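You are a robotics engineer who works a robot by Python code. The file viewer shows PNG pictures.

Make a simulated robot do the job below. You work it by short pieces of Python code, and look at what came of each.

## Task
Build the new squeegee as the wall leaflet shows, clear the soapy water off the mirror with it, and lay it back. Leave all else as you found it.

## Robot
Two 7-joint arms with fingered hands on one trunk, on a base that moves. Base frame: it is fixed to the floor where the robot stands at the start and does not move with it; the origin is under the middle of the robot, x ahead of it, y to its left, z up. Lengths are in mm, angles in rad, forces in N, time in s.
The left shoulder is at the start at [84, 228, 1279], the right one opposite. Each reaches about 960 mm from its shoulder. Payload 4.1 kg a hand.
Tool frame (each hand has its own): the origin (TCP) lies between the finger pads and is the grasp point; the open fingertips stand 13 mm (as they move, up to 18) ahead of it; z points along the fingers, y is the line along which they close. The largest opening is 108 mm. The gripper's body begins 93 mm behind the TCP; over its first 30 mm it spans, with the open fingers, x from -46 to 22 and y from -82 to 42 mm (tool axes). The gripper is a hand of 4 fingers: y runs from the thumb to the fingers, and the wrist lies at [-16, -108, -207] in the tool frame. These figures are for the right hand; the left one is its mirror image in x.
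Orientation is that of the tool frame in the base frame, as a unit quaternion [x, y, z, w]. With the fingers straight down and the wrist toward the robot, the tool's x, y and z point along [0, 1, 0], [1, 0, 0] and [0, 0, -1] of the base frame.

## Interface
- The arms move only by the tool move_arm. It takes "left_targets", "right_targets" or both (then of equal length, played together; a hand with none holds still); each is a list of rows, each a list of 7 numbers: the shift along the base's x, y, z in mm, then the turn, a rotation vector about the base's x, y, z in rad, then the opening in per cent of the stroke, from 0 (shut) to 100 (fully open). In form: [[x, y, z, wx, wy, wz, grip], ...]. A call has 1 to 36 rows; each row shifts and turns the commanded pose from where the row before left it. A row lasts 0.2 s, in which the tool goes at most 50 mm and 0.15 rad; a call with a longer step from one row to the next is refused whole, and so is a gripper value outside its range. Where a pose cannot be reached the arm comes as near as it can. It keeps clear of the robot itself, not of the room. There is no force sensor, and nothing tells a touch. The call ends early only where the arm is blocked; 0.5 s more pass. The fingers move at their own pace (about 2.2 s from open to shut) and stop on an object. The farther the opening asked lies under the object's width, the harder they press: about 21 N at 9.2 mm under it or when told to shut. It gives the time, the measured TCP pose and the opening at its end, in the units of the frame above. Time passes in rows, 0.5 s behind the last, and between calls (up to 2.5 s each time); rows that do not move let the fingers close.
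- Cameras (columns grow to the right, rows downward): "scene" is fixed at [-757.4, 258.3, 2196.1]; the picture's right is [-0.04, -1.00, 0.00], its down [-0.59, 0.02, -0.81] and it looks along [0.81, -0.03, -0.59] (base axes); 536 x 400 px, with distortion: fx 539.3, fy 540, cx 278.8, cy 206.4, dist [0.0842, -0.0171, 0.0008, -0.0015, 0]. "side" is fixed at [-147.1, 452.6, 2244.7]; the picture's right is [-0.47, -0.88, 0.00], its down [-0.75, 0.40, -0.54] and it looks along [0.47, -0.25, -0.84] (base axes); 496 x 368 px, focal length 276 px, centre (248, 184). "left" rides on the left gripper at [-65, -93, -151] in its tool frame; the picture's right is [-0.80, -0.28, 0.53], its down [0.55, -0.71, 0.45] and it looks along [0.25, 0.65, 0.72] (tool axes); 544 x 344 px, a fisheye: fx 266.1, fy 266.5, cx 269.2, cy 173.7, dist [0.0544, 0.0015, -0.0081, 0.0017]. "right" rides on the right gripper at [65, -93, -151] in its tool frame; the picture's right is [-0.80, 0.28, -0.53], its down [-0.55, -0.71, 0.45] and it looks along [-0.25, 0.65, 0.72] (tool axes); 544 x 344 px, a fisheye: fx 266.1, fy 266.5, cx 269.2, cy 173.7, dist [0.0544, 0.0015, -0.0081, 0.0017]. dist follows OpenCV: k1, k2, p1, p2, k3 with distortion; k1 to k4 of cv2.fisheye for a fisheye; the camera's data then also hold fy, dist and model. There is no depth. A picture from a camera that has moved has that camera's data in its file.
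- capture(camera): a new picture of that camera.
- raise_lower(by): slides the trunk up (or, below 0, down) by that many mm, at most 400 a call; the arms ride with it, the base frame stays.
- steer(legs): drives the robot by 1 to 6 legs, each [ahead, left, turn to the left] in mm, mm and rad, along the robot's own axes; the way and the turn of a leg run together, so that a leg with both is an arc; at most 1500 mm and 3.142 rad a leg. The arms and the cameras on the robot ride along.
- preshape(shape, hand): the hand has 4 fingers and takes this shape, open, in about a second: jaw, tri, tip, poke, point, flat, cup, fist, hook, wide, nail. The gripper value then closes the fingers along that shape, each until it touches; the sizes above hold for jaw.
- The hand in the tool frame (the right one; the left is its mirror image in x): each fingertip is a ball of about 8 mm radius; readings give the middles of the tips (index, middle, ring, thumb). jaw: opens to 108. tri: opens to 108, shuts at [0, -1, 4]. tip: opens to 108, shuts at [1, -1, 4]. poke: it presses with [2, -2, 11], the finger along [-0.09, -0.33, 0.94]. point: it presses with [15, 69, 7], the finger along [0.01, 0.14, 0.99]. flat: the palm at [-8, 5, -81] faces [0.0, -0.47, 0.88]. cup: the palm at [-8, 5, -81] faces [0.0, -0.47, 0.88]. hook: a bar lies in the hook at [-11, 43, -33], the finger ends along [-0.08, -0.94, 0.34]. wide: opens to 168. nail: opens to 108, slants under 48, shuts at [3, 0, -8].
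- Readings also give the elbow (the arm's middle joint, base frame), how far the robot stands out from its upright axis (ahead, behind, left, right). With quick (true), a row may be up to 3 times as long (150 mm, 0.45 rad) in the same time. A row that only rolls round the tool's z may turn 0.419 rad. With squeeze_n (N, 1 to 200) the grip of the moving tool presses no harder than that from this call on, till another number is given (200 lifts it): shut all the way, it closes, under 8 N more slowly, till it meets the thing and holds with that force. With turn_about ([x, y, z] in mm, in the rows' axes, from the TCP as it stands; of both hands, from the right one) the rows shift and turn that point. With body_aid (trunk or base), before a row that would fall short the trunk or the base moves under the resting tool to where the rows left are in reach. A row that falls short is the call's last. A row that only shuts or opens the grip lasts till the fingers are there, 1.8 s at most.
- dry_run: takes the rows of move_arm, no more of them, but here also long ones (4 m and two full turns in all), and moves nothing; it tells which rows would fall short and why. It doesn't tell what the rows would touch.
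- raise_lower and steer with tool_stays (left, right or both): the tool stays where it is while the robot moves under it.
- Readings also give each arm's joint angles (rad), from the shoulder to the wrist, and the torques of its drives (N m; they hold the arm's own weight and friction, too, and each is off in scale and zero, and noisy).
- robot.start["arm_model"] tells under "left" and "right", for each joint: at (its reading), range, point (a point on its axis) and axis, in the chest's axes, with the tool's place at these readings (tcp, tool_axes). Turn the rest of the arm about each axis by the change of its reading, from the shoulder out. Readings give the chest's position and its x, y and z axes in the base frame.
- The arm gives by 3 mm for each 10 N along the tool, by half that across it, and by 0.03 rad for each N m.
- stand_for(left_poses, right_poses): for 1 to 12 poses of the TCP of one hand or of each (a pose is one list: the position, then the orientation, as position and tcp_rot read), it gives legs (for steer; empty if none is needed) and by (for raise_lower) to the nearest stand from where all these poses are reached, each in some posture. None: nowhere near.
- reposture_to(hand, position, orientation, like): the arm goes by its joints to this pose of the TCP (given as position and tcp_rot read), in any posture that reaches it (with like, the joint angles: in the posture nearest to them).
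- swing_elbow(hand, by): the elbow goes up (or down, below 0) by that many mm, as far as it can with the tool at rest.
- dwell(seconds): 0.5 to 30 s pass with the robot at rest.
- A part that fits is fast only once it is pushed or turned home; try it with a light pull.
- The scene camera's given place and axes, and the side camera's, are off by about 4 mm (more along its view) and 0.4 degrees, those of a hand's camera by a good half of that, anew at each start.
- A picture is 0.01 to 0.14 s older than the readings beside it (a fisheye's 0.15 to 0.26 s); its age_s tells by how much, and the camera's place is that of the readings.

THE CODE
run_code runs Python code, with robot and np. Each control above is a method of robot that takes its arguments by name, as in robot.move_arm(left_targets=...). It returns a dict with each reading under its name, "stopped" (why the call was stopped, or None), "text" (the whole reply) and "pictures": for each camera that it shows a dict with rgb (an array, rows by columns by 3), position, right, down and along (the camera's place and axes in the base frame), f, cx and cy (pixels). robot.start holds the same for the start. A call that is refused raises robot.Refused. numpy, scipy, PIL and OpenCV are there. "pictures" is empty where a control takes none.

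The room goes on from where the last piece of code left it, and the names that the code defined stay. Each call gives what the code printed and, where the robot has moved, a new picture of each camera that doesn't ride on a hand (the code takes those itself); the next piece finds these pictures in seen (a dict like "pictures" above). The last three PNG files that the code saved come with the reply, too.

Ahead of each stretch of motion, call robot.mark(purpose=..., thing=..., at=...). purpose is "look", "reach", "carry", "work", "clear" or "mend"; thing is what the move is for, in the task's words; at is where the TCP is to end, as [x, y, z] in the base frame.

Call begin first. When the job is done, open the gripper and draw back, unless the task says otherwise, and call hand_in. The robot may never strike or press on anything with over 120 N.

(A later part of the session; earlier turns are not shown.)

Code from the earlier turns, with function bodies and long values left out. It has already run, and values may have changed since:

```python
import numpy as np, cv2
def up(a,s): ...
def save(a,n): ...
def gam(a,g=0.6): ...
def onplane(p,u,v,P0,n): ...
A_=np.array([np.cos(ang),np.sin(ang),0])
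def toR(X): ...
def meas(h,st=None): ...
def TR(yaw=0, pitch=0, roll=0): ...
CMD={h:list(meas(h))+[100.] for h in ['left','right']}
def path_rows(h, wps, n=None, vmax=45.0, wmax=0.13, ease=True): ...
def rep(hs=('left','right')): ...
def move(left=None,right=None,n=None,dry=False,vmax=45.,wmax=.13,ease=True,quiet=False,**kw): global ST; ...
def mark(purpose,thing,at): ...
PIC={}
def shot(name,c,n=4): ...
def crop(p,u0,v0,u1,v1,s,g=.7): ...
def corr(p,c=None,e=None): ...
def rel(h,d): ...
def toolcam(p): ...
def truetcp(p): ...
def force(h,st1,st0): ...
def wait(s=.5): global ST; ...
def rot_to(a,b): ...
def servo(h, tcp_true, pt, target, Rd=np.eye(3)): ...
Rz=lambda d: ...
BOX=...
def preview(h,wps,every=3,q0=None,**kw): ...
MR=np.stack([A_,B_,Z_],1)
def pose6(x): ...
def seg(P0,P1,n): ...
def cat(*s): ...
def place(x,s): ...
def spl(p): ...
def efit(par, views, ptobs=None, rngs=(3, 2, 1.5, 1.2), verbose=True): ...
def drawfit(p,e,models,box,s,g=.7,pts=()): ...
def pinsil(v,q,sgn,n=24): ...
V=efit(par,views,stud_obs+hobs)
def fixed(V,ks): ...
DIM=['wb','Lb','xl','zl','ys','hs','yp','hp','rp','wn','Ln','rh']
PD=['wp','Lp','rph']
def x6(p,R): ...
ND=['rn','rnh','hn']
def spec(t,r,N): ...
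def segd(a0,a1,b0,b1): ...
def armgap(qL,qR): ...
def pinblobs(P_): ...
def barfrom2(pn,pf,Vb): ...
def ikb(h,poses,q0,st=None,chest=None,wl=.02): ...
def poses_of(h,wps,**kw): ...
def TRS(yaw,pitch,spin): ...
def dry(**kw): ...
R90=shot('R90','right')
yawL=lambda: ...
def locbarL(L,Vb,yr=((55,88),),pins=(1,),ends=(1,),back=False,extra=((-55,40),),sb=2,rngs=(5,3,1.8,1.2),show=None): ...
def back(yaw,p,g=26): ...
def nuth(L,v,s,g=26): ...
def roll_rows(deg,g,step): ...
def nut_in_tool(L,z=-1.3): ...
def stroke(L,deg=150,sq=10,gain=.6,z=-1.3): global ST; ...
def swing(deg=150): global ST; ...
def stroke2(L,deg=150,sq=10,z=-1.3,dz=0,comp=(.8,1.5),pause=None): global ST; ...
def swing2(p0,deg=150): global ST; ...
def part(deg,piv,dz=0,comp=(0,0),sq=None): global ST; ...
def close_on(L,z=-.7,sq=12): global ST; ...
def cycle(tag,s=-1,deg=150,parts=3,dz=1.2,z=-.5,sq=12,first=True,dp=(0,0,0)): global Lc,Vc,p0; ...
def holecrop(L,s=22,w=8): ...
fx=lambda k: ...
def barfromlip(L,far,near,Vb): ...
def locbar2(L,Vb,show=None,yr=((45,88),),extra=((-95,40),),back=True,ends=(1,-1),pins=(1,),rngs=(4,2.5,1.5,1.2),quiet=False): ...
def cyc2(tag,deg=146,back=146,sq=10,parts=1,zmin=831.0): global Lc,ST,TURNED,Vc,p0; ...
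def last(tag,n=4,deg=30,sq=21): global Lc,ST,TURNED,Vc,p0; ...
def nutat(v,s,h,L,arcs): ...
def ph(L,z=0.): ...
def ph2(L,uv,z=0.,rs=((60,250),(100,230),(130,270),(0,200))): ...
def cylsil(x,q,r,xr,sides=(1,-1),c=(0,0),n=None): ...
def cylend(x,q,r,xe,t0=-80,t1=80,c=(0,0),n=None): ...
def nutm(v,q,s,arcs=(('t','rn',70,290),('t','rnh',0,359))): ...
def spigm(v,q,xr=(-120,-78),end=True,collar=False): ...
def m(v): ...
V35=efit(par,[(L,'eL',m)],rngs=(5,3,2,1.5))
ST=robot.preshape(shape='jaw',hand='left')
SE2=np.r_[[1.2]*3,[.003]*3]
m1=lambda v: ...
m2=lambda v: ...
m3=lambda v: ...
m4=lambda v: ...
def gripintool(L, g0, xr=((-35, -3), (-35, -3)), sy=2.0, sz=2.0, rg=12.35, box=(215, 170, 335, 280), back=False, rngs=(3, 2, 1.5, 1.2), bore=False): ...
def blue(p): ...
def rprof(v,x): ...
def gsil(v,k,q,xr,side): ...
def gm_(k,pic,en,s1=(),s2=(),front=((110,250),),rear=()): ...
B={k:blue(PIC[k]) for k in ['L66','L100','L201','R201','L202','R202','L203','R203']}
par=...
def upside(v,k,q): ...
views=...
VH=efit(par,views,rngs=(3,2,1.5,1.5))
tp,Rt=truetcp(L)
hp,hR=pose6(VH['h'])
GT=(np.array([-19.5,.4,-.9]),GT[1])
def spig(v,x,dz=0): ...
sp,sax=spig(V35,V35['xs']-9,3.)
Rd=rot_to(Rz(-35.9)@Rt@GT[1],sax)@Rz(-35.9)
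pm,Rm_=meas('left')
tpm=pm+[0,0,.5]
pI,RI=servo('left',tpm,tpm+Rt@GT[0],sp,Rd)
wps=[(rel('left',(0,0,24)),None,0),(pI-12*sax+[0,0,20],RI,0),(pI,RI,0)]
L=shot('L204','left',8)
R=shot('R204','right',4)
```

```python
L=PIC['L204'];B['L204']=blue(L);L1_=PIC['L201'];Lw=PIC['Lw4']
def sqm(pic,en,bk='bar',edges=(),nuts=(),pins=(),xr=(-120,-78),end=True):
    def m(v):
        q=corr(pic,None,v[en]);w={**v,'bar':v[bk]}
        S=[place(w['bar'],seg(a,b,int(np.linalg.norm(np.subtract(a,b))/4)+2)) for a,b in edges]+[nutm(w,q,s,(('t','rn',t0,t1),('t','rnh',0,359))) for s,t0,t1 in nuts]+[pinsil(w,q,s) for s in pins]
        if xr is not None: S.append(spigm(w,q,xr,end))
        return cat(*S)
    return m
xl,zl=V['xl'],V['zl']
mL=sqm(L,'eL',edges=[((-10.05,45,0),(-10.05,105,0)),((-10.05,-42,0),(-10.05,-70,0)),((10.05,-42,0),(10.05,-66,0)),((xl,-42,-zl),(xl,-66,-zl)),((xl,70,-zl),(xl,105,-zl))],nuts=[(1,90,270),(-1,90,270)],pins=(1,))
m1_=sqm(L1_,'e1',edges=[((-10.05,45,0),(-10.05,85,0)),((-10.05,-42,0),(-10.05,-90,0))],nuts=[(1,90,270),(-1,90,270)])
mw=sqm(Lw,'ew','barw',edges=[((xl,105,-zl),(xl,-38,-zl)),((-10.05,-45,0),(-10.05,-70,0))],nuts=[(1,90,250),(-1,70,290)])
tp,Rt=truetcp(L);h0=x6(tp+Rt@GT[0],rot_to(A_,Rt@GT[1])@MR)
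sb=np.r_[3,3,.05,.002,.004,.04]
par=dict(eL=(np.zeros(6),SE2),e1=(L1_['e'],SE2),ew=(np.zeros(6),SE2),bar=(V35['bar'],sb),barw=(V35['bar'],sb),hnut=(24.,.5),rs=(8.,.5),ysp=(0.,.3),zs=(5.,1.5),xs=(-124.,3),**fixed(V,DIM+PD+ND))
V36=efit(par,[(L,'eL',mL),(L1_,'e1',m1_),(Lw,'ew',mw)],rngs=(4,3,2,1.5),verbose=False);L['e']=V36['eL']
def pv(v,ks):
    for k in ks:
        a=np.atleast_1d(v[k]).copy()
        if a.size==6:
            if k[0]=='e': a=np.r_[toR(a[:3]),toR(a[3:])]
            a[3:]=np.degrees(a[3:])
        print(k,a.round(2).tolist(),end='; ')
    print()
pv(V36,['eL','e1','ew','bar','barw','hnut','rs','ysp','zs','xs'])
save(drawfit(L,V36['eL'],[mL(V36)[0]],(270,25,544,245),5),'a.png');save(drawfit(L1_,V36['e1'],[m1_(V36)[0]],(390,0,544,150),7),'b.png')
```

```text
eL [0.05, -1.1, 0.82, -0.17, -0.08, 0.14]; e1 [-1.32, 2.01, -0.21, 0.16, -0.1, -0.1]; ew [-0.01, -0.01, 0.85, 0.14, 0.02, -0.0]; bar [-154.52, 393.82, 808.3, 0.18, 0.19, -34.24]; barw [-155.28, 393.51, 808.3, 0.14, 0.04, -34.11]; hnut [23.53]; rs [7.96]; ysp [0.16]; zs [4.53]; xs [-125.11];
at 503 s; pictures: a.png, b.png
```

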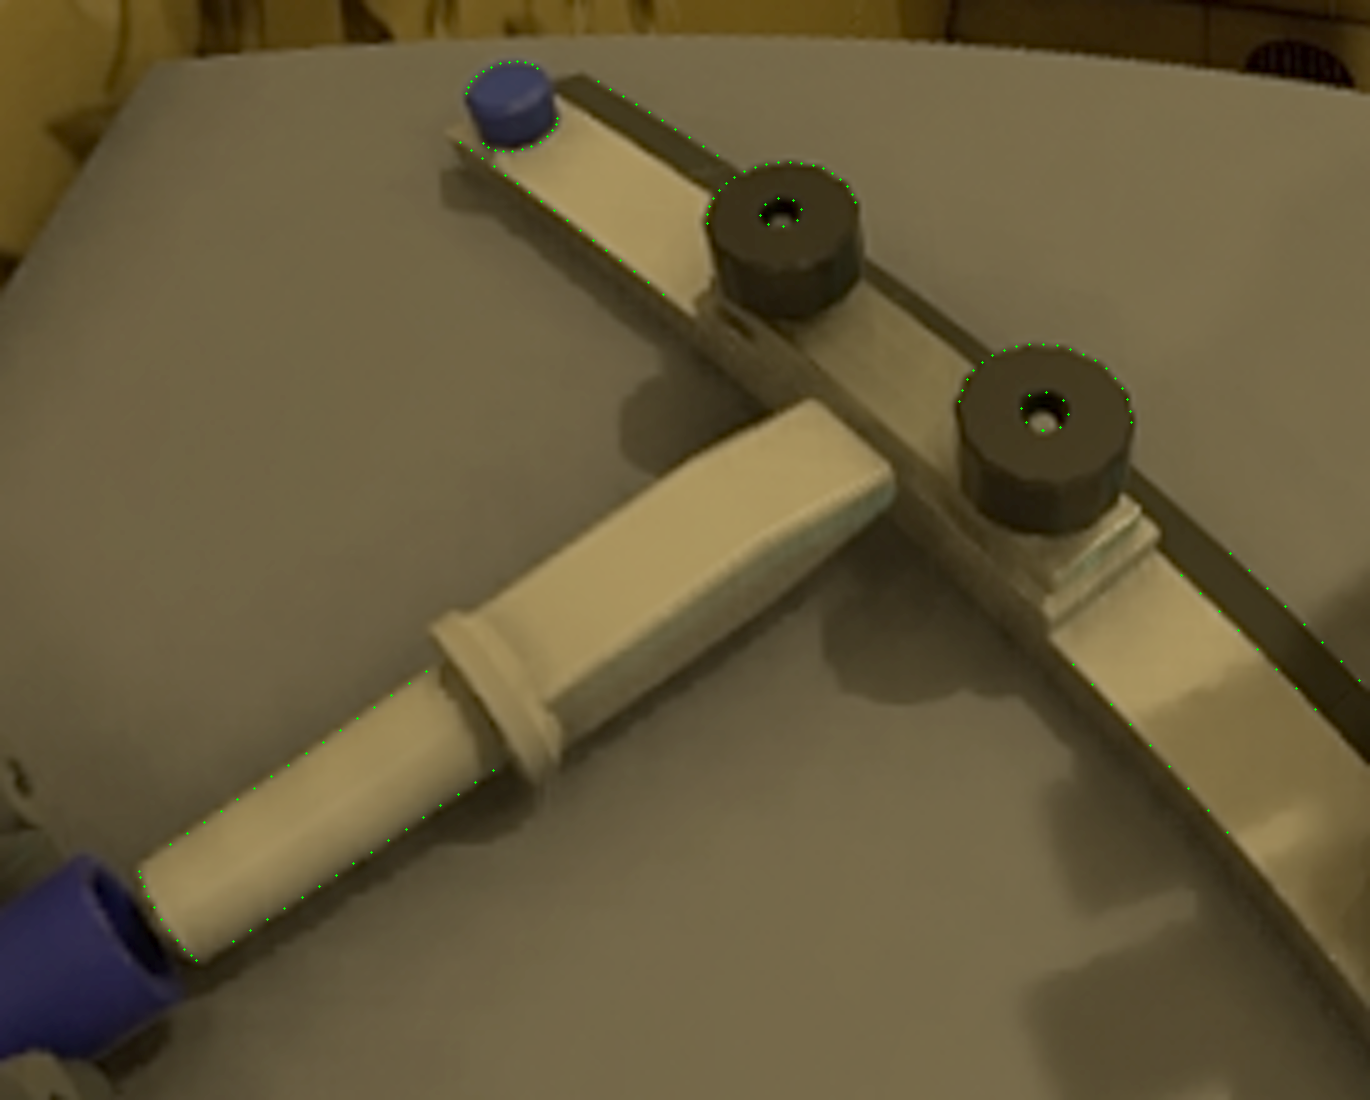

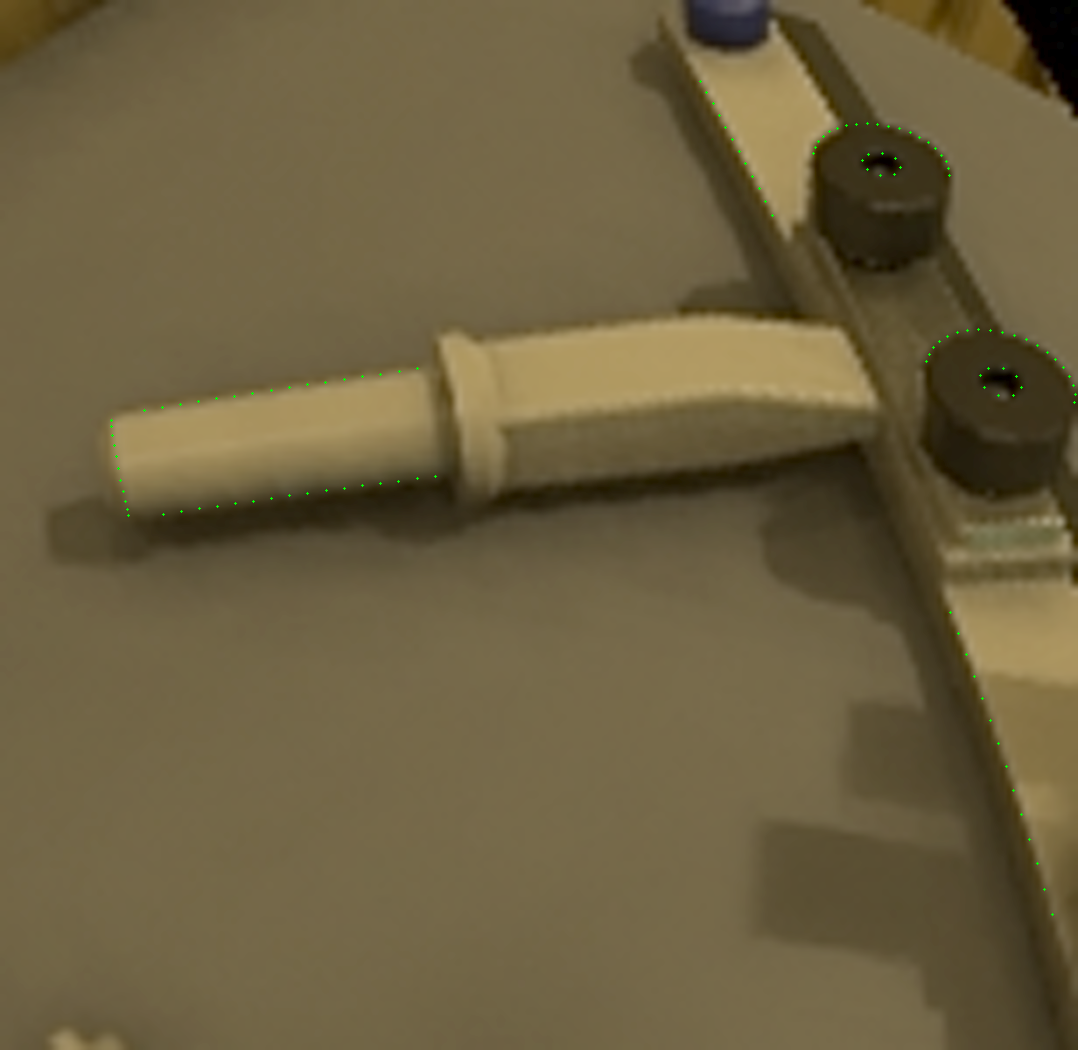

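```python
def fitgrip(name,G,sd=.8,s1=((-13,-2),(-98,-86)),s2=((-33,-2),),front=((110,250),),rear=((-40,40),),box=(170,170,340,300),rngs=(3,2,1.5)):
    L=PIC[name];Bk=blue(L);tp,Rt=truetcp(L);h0=x6(tp+Rt@G[0],rot_to(A_,Rt@G[1])@MR)
    m=gm_('h',Bk,None,s1,s2,front,rear)
    par=dict(h=(h0,np.r_[1.5,1.5,sd,1e-4,.01,.03]),**fixed(VH,['rg','tp','lg','re']))
    v=efit(par,[(Bk,None,m)],rngs=rngs,verbose=False);hp,hR=pose6(v['h']);o=(Rt.T@(hp-tp),Rt.T@hR[:,0])
    print('in tool',o[0].round(2).tolist(),o[1].round(4).tolist())
    return o,drawfit(L,L.get('e'),[m(v)[0]],box,7)
def offs(L,G,v):
    tp,Rt=truetcp(L);p,R=pose6(v['bar']);a=R.T@(tp+Rt@G[0]-p)-[0,v['ysp'],v['zs']];d=R.T@Rt@G[1]
    print('mouth in spigot frame',a.round(2).tolist(),'dir',d.round(4).tolist(),'tcp',toR(tp).round(1));return a,d
G4,im=fitgrip('L204',GT);save(im,'a.png');offs(L,G4,V36);offs(L,GT,V36)
print(toolcam(L)['position'])
```

```text
in tool [-20.34, -1.03, -3.94] [-0.9986, 0.027, -0.0444]
mouth in spigot frame [-129.05, -2.58, 7.05] dir [0.9989, 0.0086, 0.0454] tcp [-278.6  477.   816.5]
mouth in spigot frame [-129.86, -1.14, 4.0] dir [0.9999, 0.0092, 0.0102] tcp [-278.6  477.   816.5]
[ -63.8  -93.2 -151.3]
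at 503 s; pictures: a.png
```

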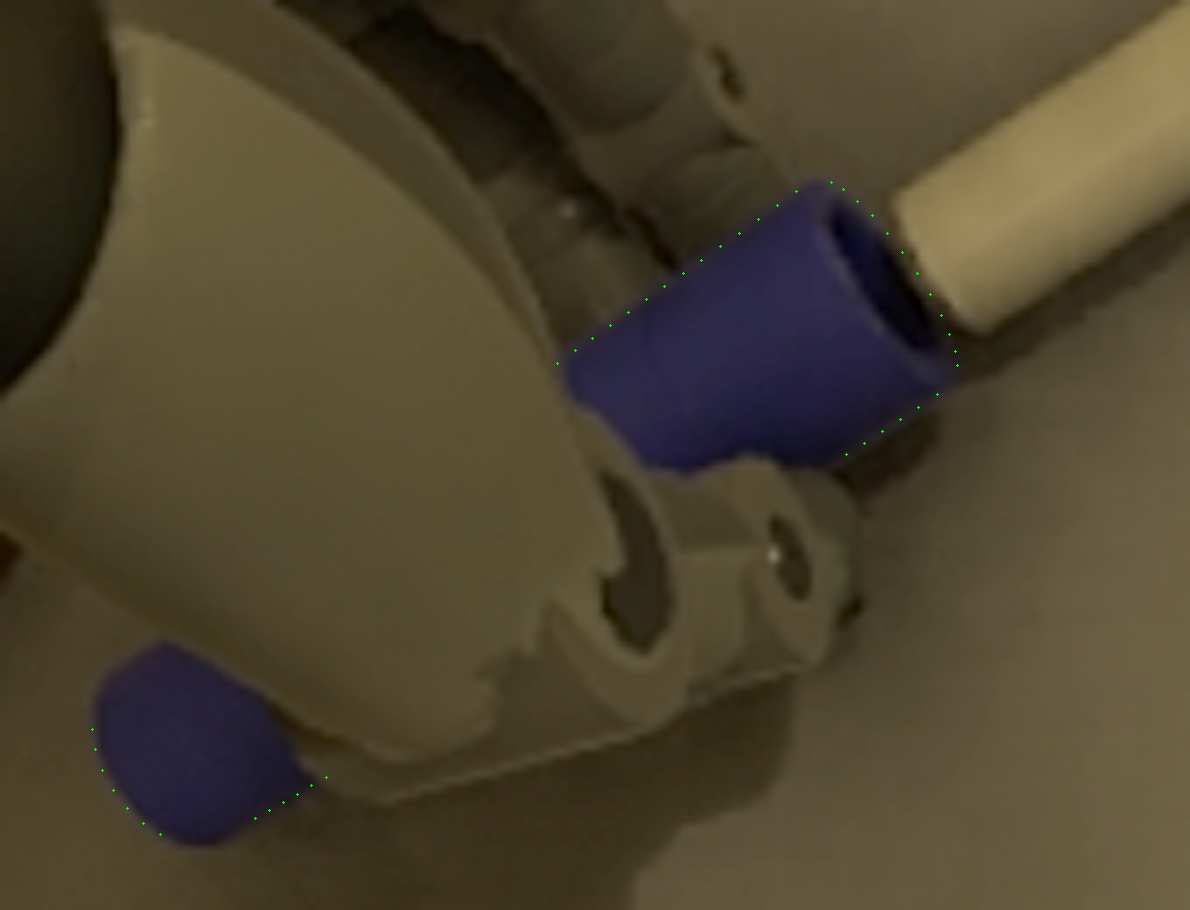

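```python
ax=np.array([-1,.027,-.035]);GT=(np.array([-19.9,-.3,-2.2]),ax/np.linalg.norm(ax))
def aim(L,G,v,x,dy=0,dz=0,tilt=0):
    tp,Rt=truetcp(L);p,R=pose6(v['bar']);tg=p+R@[x,v['ysp']+dy,v['zs']+dz];d=R@[np.cos(tilt),0,np.sin(tilt)]
    return servo('left',tp,tp+Rt@G[0],tg,rot_to(Rt@G[1],d))
offs(L,GT,V36)
p1,R1_=aim(L,GT,V36,-130.5,0,.8,np.radians(-1.2));print(toR(p1-CMD['left'][0]))
move(left=[(p1,R1_,0)],n=3)
wait(.5)
L=shot('L205','left',8)
def relocL(L,v,m0=None,show=True,**kw):
    mk=dict(edges=[((-10.05,45,0),(-10.05,105,0)),((-10.05,-42,0),(-10.05,-70,0)),((10.05,-42,0),(10.05,-66,0)),((xl,-42,-zl),(xl,-66,-zl)),((xl,70,-zl),(xl,105,-zl))],nuts=[(1,90,270),(-1,90,270)],pins=(1,));mk.update(kw)
    m=sqm(L,'eL',**mk)
    par=dict(eL=(np.zeros(6),SE2),bar=(v['bar'],np.r_[.3,.3,.05,.001,.002,.004] if m0 is None else m0),**fixed(v,DIM+PD+ND+['hnut','rs','ysp','zs','xs']))
    w=efit(par,[(L,'eL',m)],rngs=(4,3,2,1.5),verbose=False);L['e']=w['eL'];pv(w,['eL','bar'])
    if show: save(drawfit(L,w['eL'],[m(w)[0]],(230,25,544,260),4),'a.png')
    return w
V37=relocL(L,V36);offs(L,GT,V37);G5,im=fitgrip('L205',GT,sd=.05);offs(L,G5,V37);save(crop(L,240,150,380,260,8),'c.png')
```

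```text
mouth in spigot frame [-129.48, -1.84, 5.3] dir [0.9993, 0.0086, 0.036] tcp [-278.6  477.   816.5]
[ 0.2  2.3 -3.4]
rows 3 clock 504.2
left pos [-280.3  480.6  814.3] err [ 0.1 -0.8 -1.7] rot err mrad [ 3.2 -5.8  5.7] gap 18.1 elbow [-615.1  313.1 1217.5] q [1.429, 0.529, -2.028, 1.682, 0.387, -0.644, 1.62]
   tips [[-9.1, 16.6, 3.8], [9.9, 16.9, 4.3], [27.9, 17.2, 0.2], [0.6, -18.5, 2.9]] tq [21.95, 5.41, 7.29, -1.46, -0.42, -0.04, 0.0]
eL [0.56, -1.33, 0.44, -0.14, 0.0, 0.04]; bar [-154.54, 393.88, 808.3, 0.19, 0.19, -34.38]; 
mouth in spigot frame [-131.82, -0.49, 1.8] dir [0.9997, -0.0096, -0.024] tcp [-279.4  480.1  814.2]
in tool [-19.96, -0.24, -2.21] [-0.999, 0.021, -0.039]
mouth in spigot frame [-131.75, -0.43, 1.8] dir [0.9997, -0.0156, -0.02] tcp [-279.4  480.1  814.2]
at 505 s; pictures: scene, side, a.png, c.png
```

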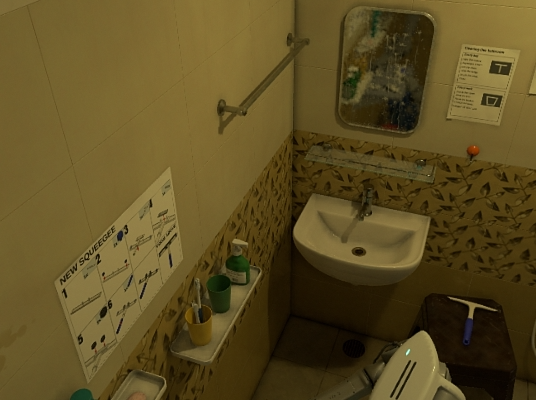

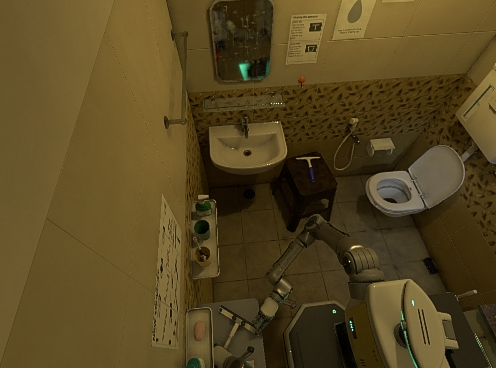

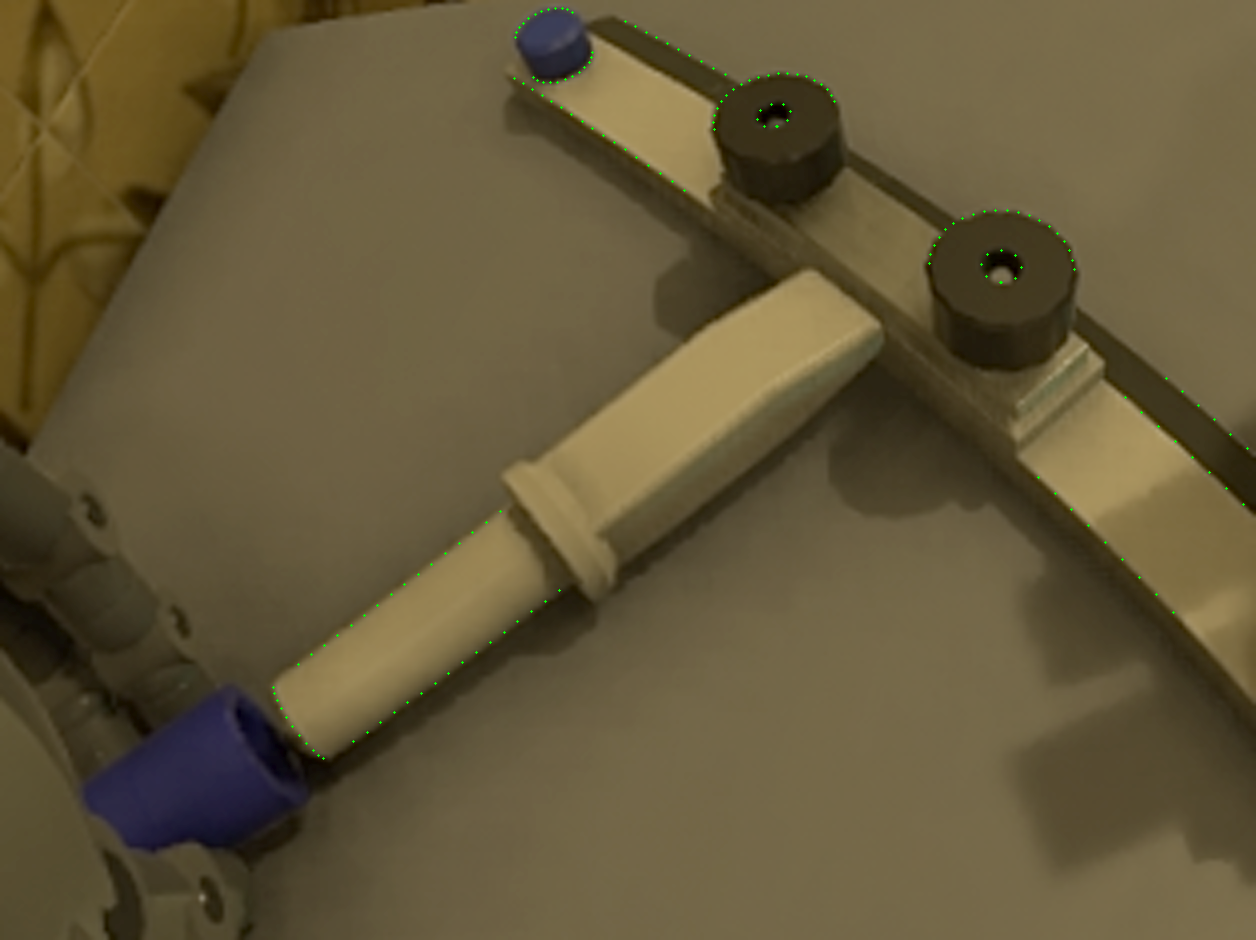

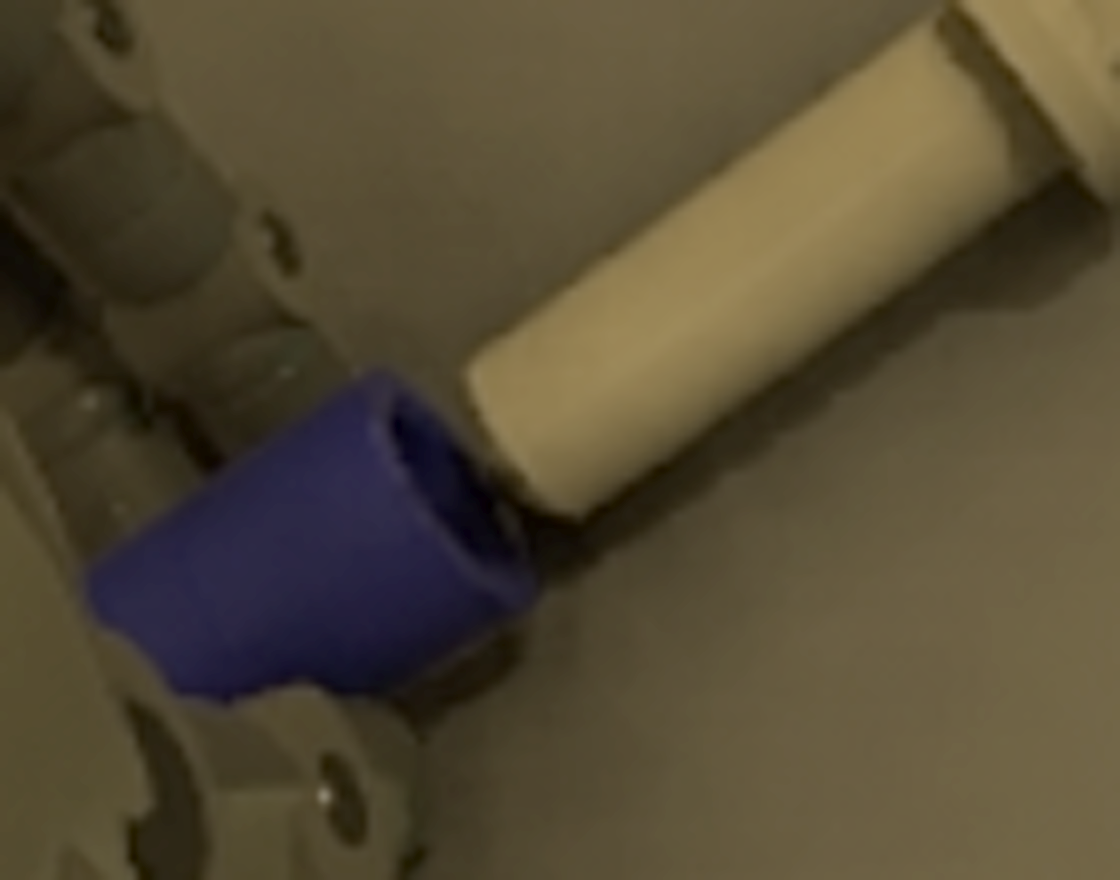

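```python
GT=G5
pa,Ra=aim(L,GT,V37,-129.5,0.1,.3,np.radians(-1.0));pb,Rb=aim(L,GT,V37,-115,0.1,.3,np.radians(-1.0))
ST0L=ST
mark('work','push the blue grip onto the neck',pb)
move(left=[(pa,Ra,0)],n=1,quiet=True) if False else None
rowsA,c1=path_rows('left',[(pa,Ra,0)],2);sv=CMD['left'];CMD['left']=c1;rowsB,c2=path_rows('left',[(pb,Rb,0)],5);CMD['left']=c2
ST=robot.move_arm(left_targets=rowsA+rowsB);rep(['left']);print(force('left',ST,ST0L),force('right',ST,R90['st']))
L=shot('L206','left',6)
save(crop(L,225,60,500,270,5),'c.png')
```

```text
left pos [-267.4  472.6  812.9] err [-0.9  0.4 -1.5] rot err mrad [ 5.  -3.8 10.6] gap 18.6 elbow [-607.   310.  1214.5] q [1.421, 0.504, -2.014, 1.693, 0.389, -0.695, 1.641]
   tips [[-7.9, 14.5, 4.6], [10.2, 16.2, 4.2], [27.7, 16.5, 1.0], [1.1, -17.7, 2.4]] tq [19.88, 3.83, 6.77, 0.16, -0.42, 0.42, 0.09]
[-2.8  0.6  4.2] [ 2.5 -0.3  7.6]
at 507 s; pictures: scene, side, c.png
```

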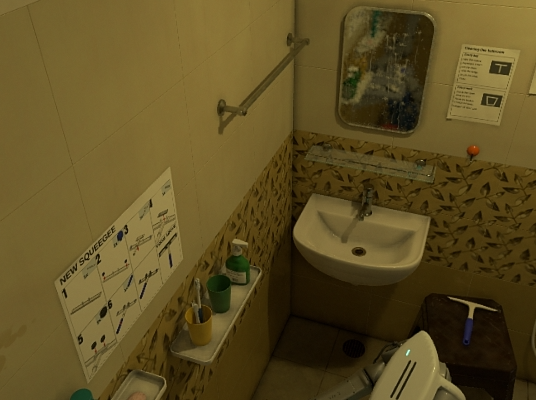

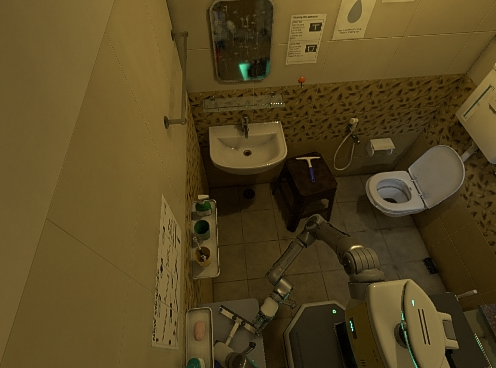

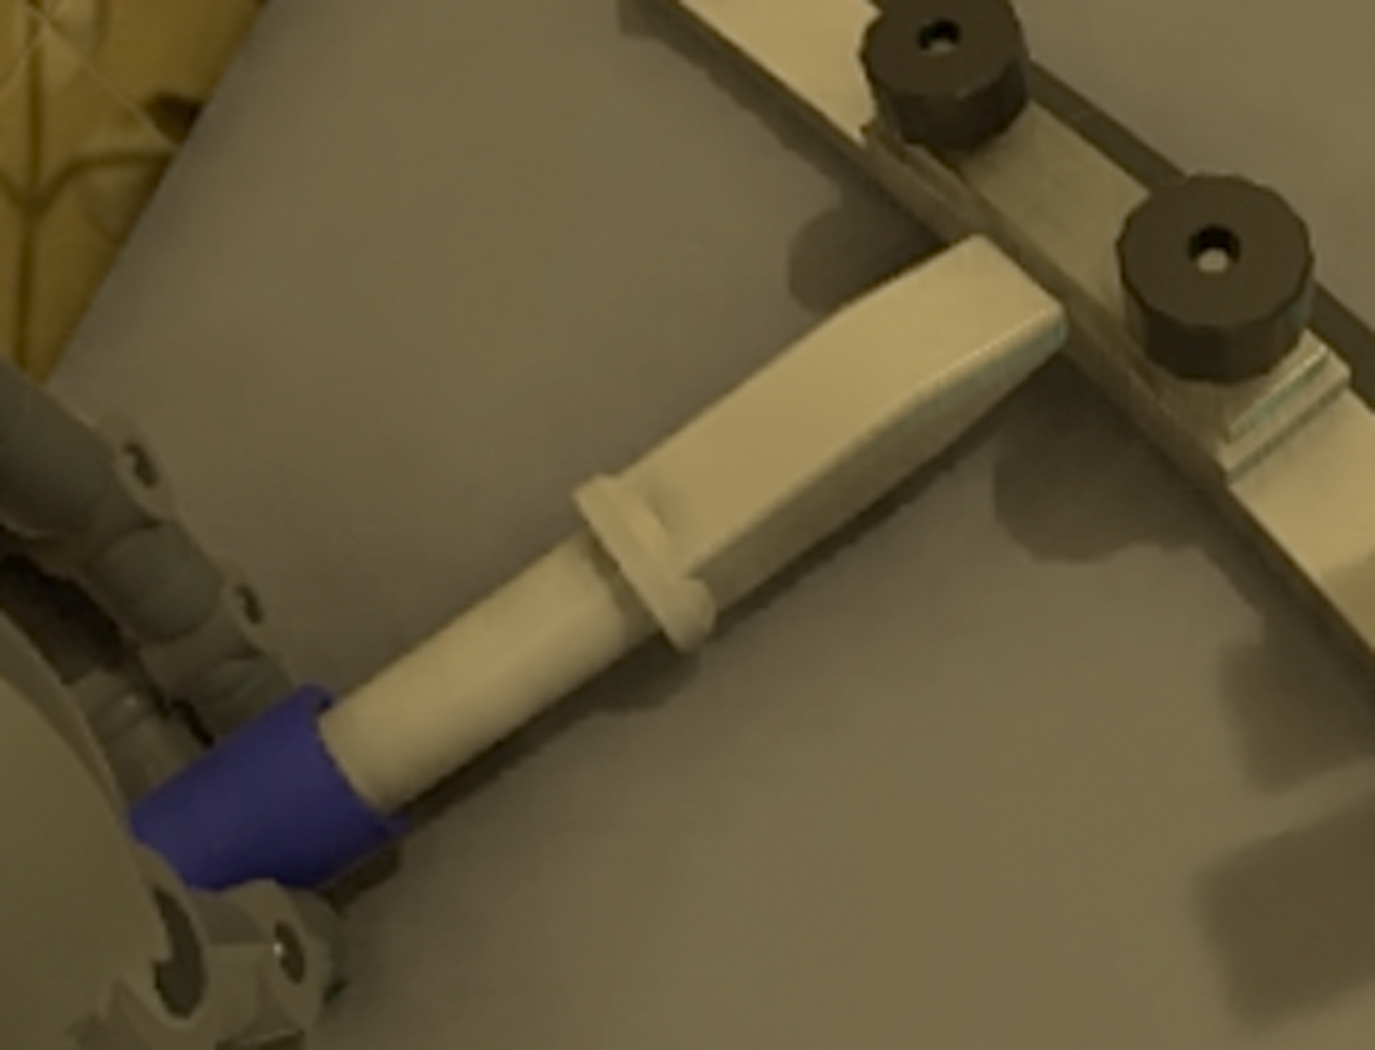

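```python
V38=relocL(L,V37,m0=np.r_[3,3,.05,.001,.01,.03],xr=(-110,-78),end=False,edges=[((-10.05,45,0),(-10.05,105,0)),((-10.05,-42,0),(-10.05,-70,0)),((10.05,-42,0),(10.05,-66,0)),((xl,-42,-zl),(xl,-66,-zl)),((xl,70,-zl),(xl,105,-zl))])
G6,im=fitgrip('L206',GT,sd=.05,front=((-60,60),));offs(L,G6,V38);save(im,'b.png')
```

```text
eL [-0.09, -0.07, 0.11, 0.02, -0.02, -0.0]; bar [-153.97, 394.31, 808.3, 0.19, 0.22, -34.62]; 
in tool [-19.67, -0.54, -2.2] [-0.999, 0.0171, -0.0423]
mouth in spigot frame [-118.12, 0.16, 1.42] dir [0.9998, 0.005, -0.017] tcp [-266.8  473.5  813.9]
at 507 s; pictures: a.png, b.png
```

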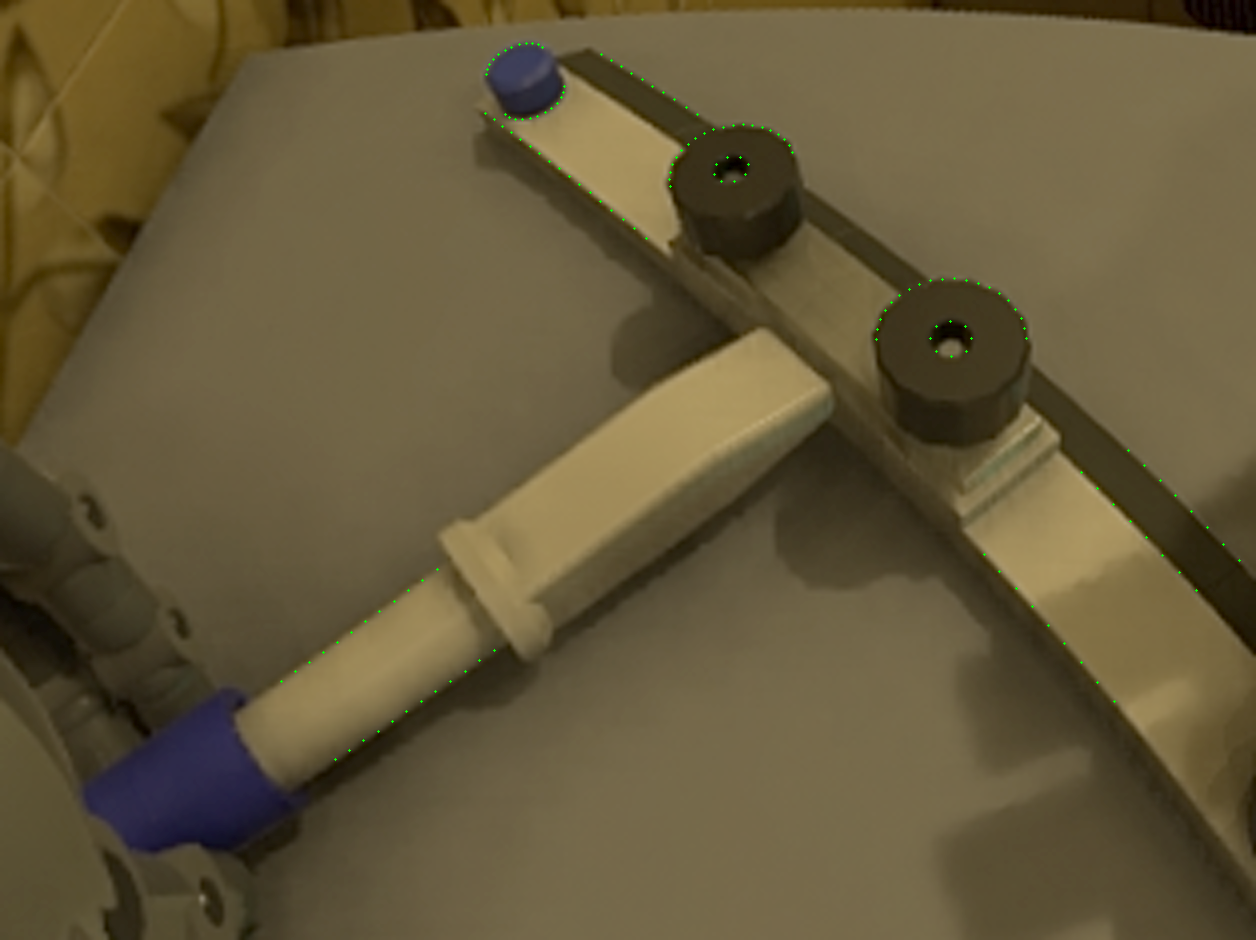

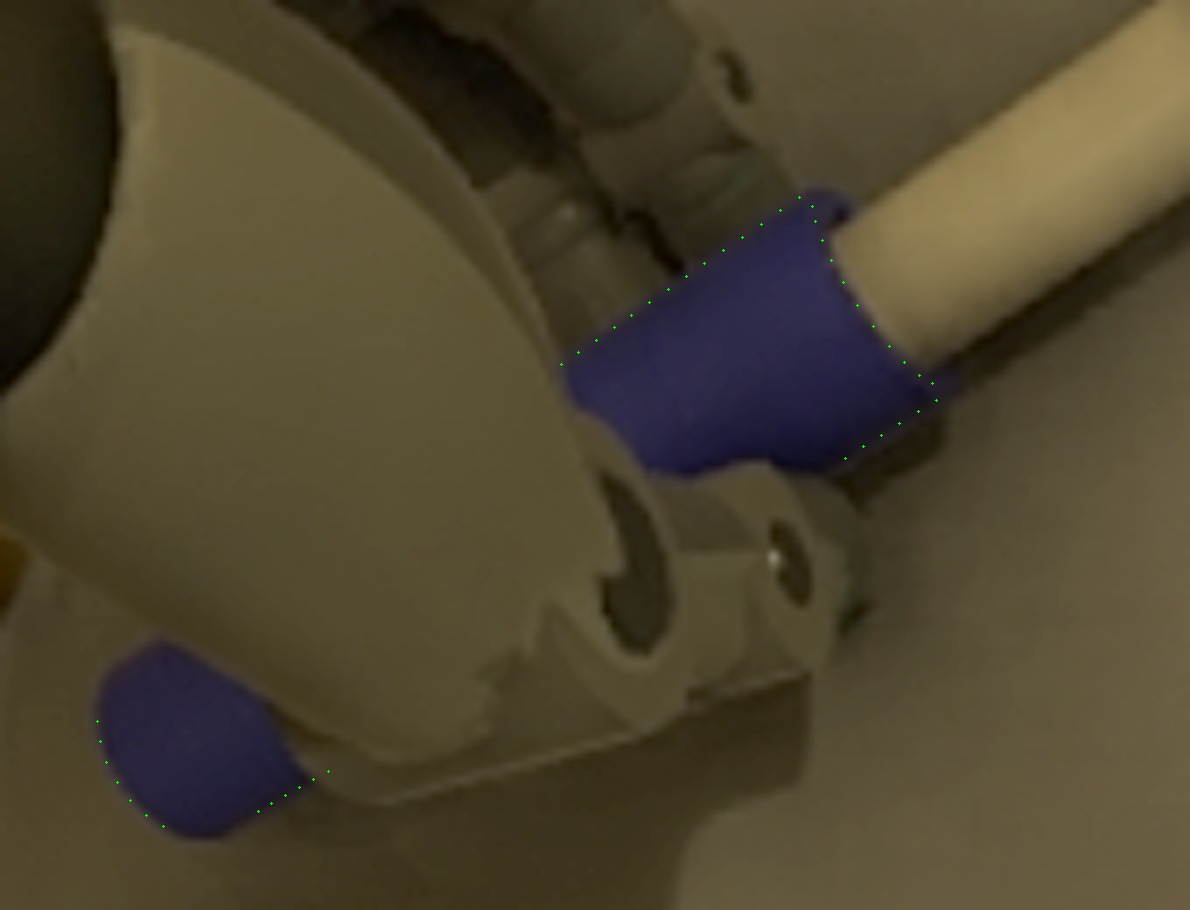

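```python
GT=G6
pb,Rb=aim(L,GT,V38,-87,0.1,1.8,np.radians(-.2));print(toR(pb-CMD['left'][0]))
move(left=[(pb,Rb,0)],n=8);print(force('left',ST,ST0L),force('right',ST,R90['st']))
L=shot('L207','left',6)
save(crop(L,225,60,500,270,5),'c.png')
```

```text
[ 25.7 -17.7  -0. ]
rows 8 clock 508.7
left pos [-241.5  457.5  814.5] err [-0.7  3.   0.1] rot err mrad [ 7.2 -4.1 15.7] gap 18.3 elbow [-591.7  312.6 1209.1] q [1.431, 0.461, -2.009, 1.71, 0.394, -0.733, 1.677]
   tips [[-8.1, 15.5, 3.4], [10.2, 16.2, 4.2], [27.7, 16.5, 1.0], [1.1, -17.7, 2.4]] tq [18.59, 2.19, 6.37, 2.14, -0.33, 0.96, 0.16]
[-3.   4.3  4.2] [ 1.7 -0.1  7.6]
at 509 s; pictures: scene, side, c.png
```

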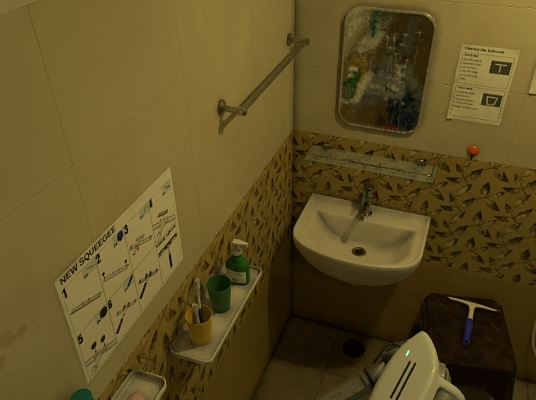

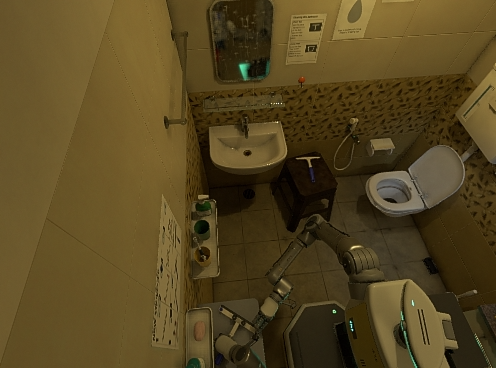

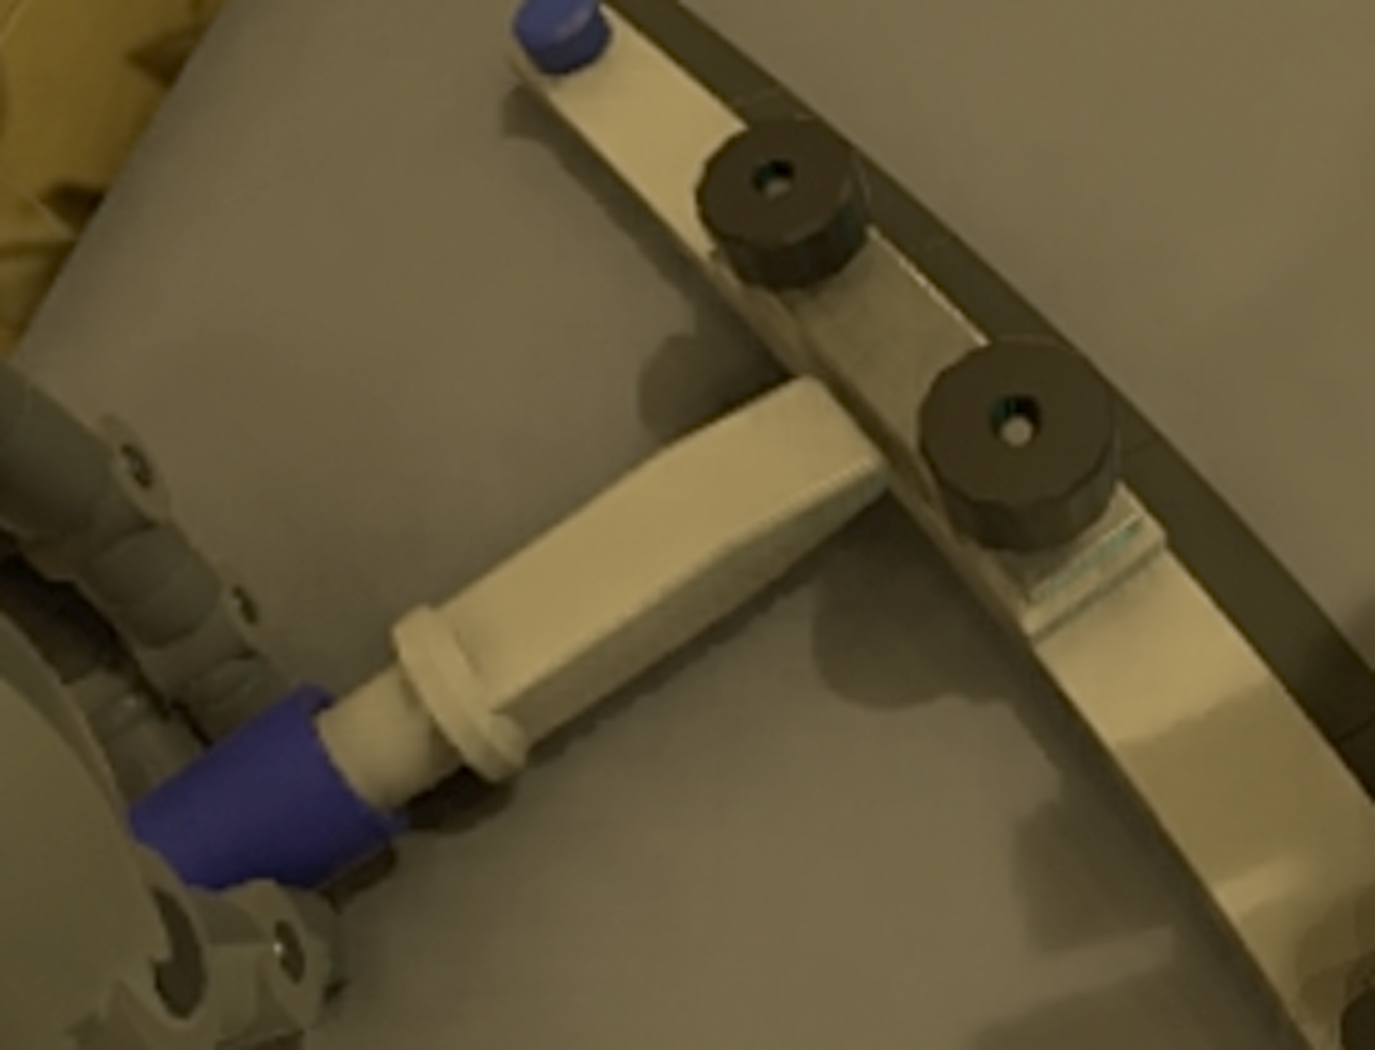

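```python
V39=relocL(L,V38,m0=np.r_[3,3,.05,.001,.01,.03],xr=(-84,-78),end=False)
G7,im=fitgrip('L207',GT,sd=.05,front=((-60,60),));offs(L,G7,V39)
bp,bR=pose6(V39['bar'])
for u,v_ in ((412,690),(478,765)): print('collar',bR.T@(onplane(corr(L),225+(u+.5)/5-.5,60+(v_+.5)/5-.5,bp+bR@[0,0,4.5+9],bR@[0,-.3,.95])-bp))
R=PIC['R204'];tc=toolcam(R)
for u,v_ in ((530,575),(545,597),(570,607),(600,613),(630,617),(655,610),(700,535),(800,560),(860,640)):
    for xp in (0,12):
        X=onplane(tc,u/2,v_/2,[xp,0,0],[1,0,0]);print((u,v_),X.round(),'down %.0f back %.0f'%(X@[0,-.848,.53],-X@[0,.53,.848]),end=' | ')
    print()
print(toR(meas('right')[0]))
```

```text
eL [-0.11, -0.04, -0.46, -0.06, 0.05, 0.0]; bar [-153.24, 394.57, 808.3, 0.2, 0.15, -35.26]; 
in tool [-19.42, -0.27, -2.18] [-0.9987, 0.0272, -0.0433]
mouth in spigot frame [-88.85, -0.33, 2.25] dir [0.9997, 0.0257, -0.0044] tcp [-241.6  457.2  814.2]
collar [-76.1  -1.   13.2]
collar [-73.6 -13.4   9.3]
(530, 575) [  0. -47. -30.] down 24 back 50 | (530, 575) [ 12. -56. -53.] down 19 back 74 | 
(545, 597) [  0. -55. -41.] down 25 back 63 | (545, 597) [ 12. -61. -62.] down 19 back 85 | 
(570, 607) [  0. -58. -53.] down 21 back 75 | (570, 607) [ 12. -64. -71.] down 17 back 95 | 
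(600, 613) [  0. -60. -64.] down 17 back 86 | (600, 613) [ 12. -66. -81.] down 13 back 104 | 
(630, 617) [  0. -62. -74.] down 14 back 95 | (630, 617) [ 12. -67. -89.] down 10 back 111 | 
(655, 610) [  0. -61. -80.] down 9 back 101 | (655, 610) [ 12. -67. -94.] down 7 back 115 | 
(700, 535) [  0. -48. -89.] down -6 back 101 | (700, 535) [  12.  -56. -101.] down -6 back 115 | 
(800, 560) [   0.  -57. -110.] down -10 back 124 | (800, 560) [  12.  -64. -118.] down -9 back 134 | 
(860, 640) [   0.  -71. -120.] down -4 back 139 | (860, 640) [  12.  -75. -126.] down -4 back 147 | 
[-206.   311.2  821.8]
at 509 s; pictures: a.png
```

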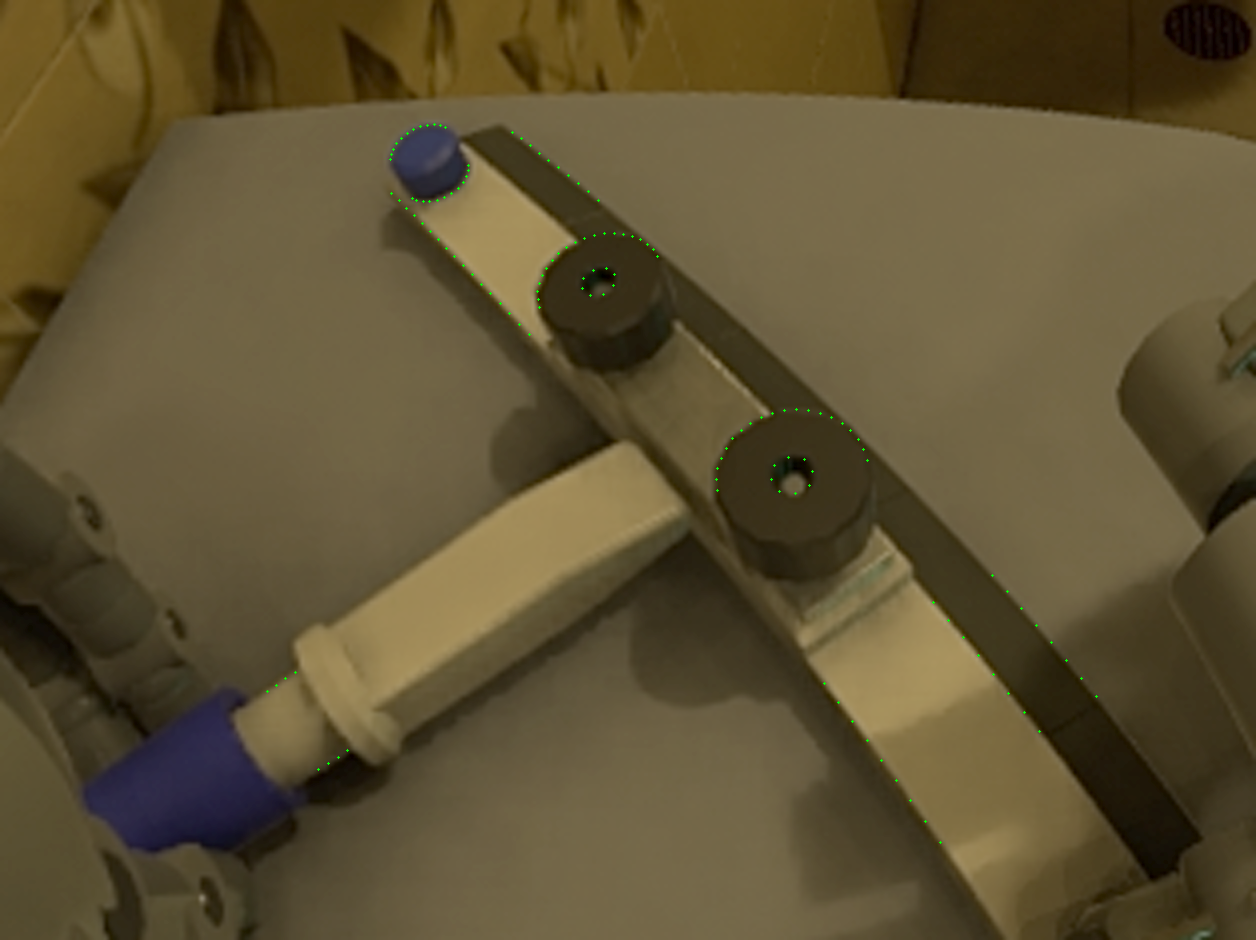

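```python
BALL=np.array([2.2,1.0,3.2])
RB=TR(55,-50)
def rtcp(v,x,y,z,Rr=RB):
    p,R=pose6(v['bar']);return p+R@[x,y,z]-Rr@BALL
pr,Rr=meas('right');print(toR(CMD['right'][0]),toR(pr))
wr=[(rel('right',(3,-2,20)),None,100),(rtcp(V39,38,-45,26),TR(50,-53),100),(rtcp(V39,33,-8,20),RB,100),(rtcp(V39,24,0,12),RB,100)]
o=preview('right',wr,every=1,vmax=20);print([armgap(ST['left_joint angles'],q)[0] for q,e in o]);print(dry(right=wr))
```

```text
[-205.7  313.6  817.8] [-206.   311.2  821.8]
0 [0.04, 0.84, -0.74, 1.82, -2.65, -0.39, -3.0] err 0.000 [209. -38. 973.] [(42, 'flange', 'table'), (45, 'palm', 'table'), (86, 'wrist', 'table')]
1 [0.03, 0.86, -0.72, 1.86, -2.63, -0.37, -3.0] err 0.000 [215. -39. 980.] [(52, 'flange', 'table'), (57, 'palm', 'table'), (94, 'wrist', 'table')]
2 [0.08, 0.92, -0.75, 1.84, -2.63, -0.38, -2.94] err 0.000 [230. -24. 999.] [(48, 'flange', 'table'), (54, 'palm', 'table'), (100, 'wrist', 'table')]
3 [0.12, 0.98, -0.79, 1.83, -2.63, -0.4, -2.88] err 0.000 [ 243.  -10. 1018.] [(45, 'flange', 'table'), (52, 'palm', 'table'), (106, 'wrist', 'table')]
4 [0.18, 1.04, -0.83, 1.81, -2.64, -0.43, -2.81] err 0.000 [ 254.    3. 1038.] [(45, 'flange', 'table'), (51, 'palm', 'table'), (111, 'wrist', 'table')]
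5 [0.26, 1.08, -0.89, 1.77, -2.66, -0.45, -2.73] err 0.000 [ 259.   25. 1056.] [(46, 'flange', 'table'), (51, 'palm', 'table'), (101, 'cam', 'table')]
6 [0.35, 1.1, -0.96, 1.71, -2.7, -0.48, -2.64] err 0.000 [ 260.   49. 1071.] [(50, 'flange', 'table'), (53, 'palm', 'table'), (88, 'cam', 'table')]
7 [0.4, 1.09, -1.0, 1.67, -2.73, -0.5, -2.59] err 0.000 [ 256.   63. 1074.] [(48, 'flange', 'table'), (50, 'palm', 'table'), (77, 'cam', 'table')]
8 [0.41, 1.08, -1.01, 1.64, -2.74, -0.51, -2.59] err 0.000 [ 252.   68. 1071.] [(44, 'flange', 'table'), (46, 'palm', 'table'), (70, 'cam', 'table')]
[(86, 'cam', 'palm'), (81, 'cam', 'palm'), (89, 'cam', 'palm'), (100, 'cam', 'palm'), (111, 'cam', 'palm'), (119, 'cam', 'palm'), (127, 'cam', 'palm'), (131, 'cam', 'palm'), (132, 'cam', 'palm')]
every row is in reach
at 509 s; pictures: scene, side
```

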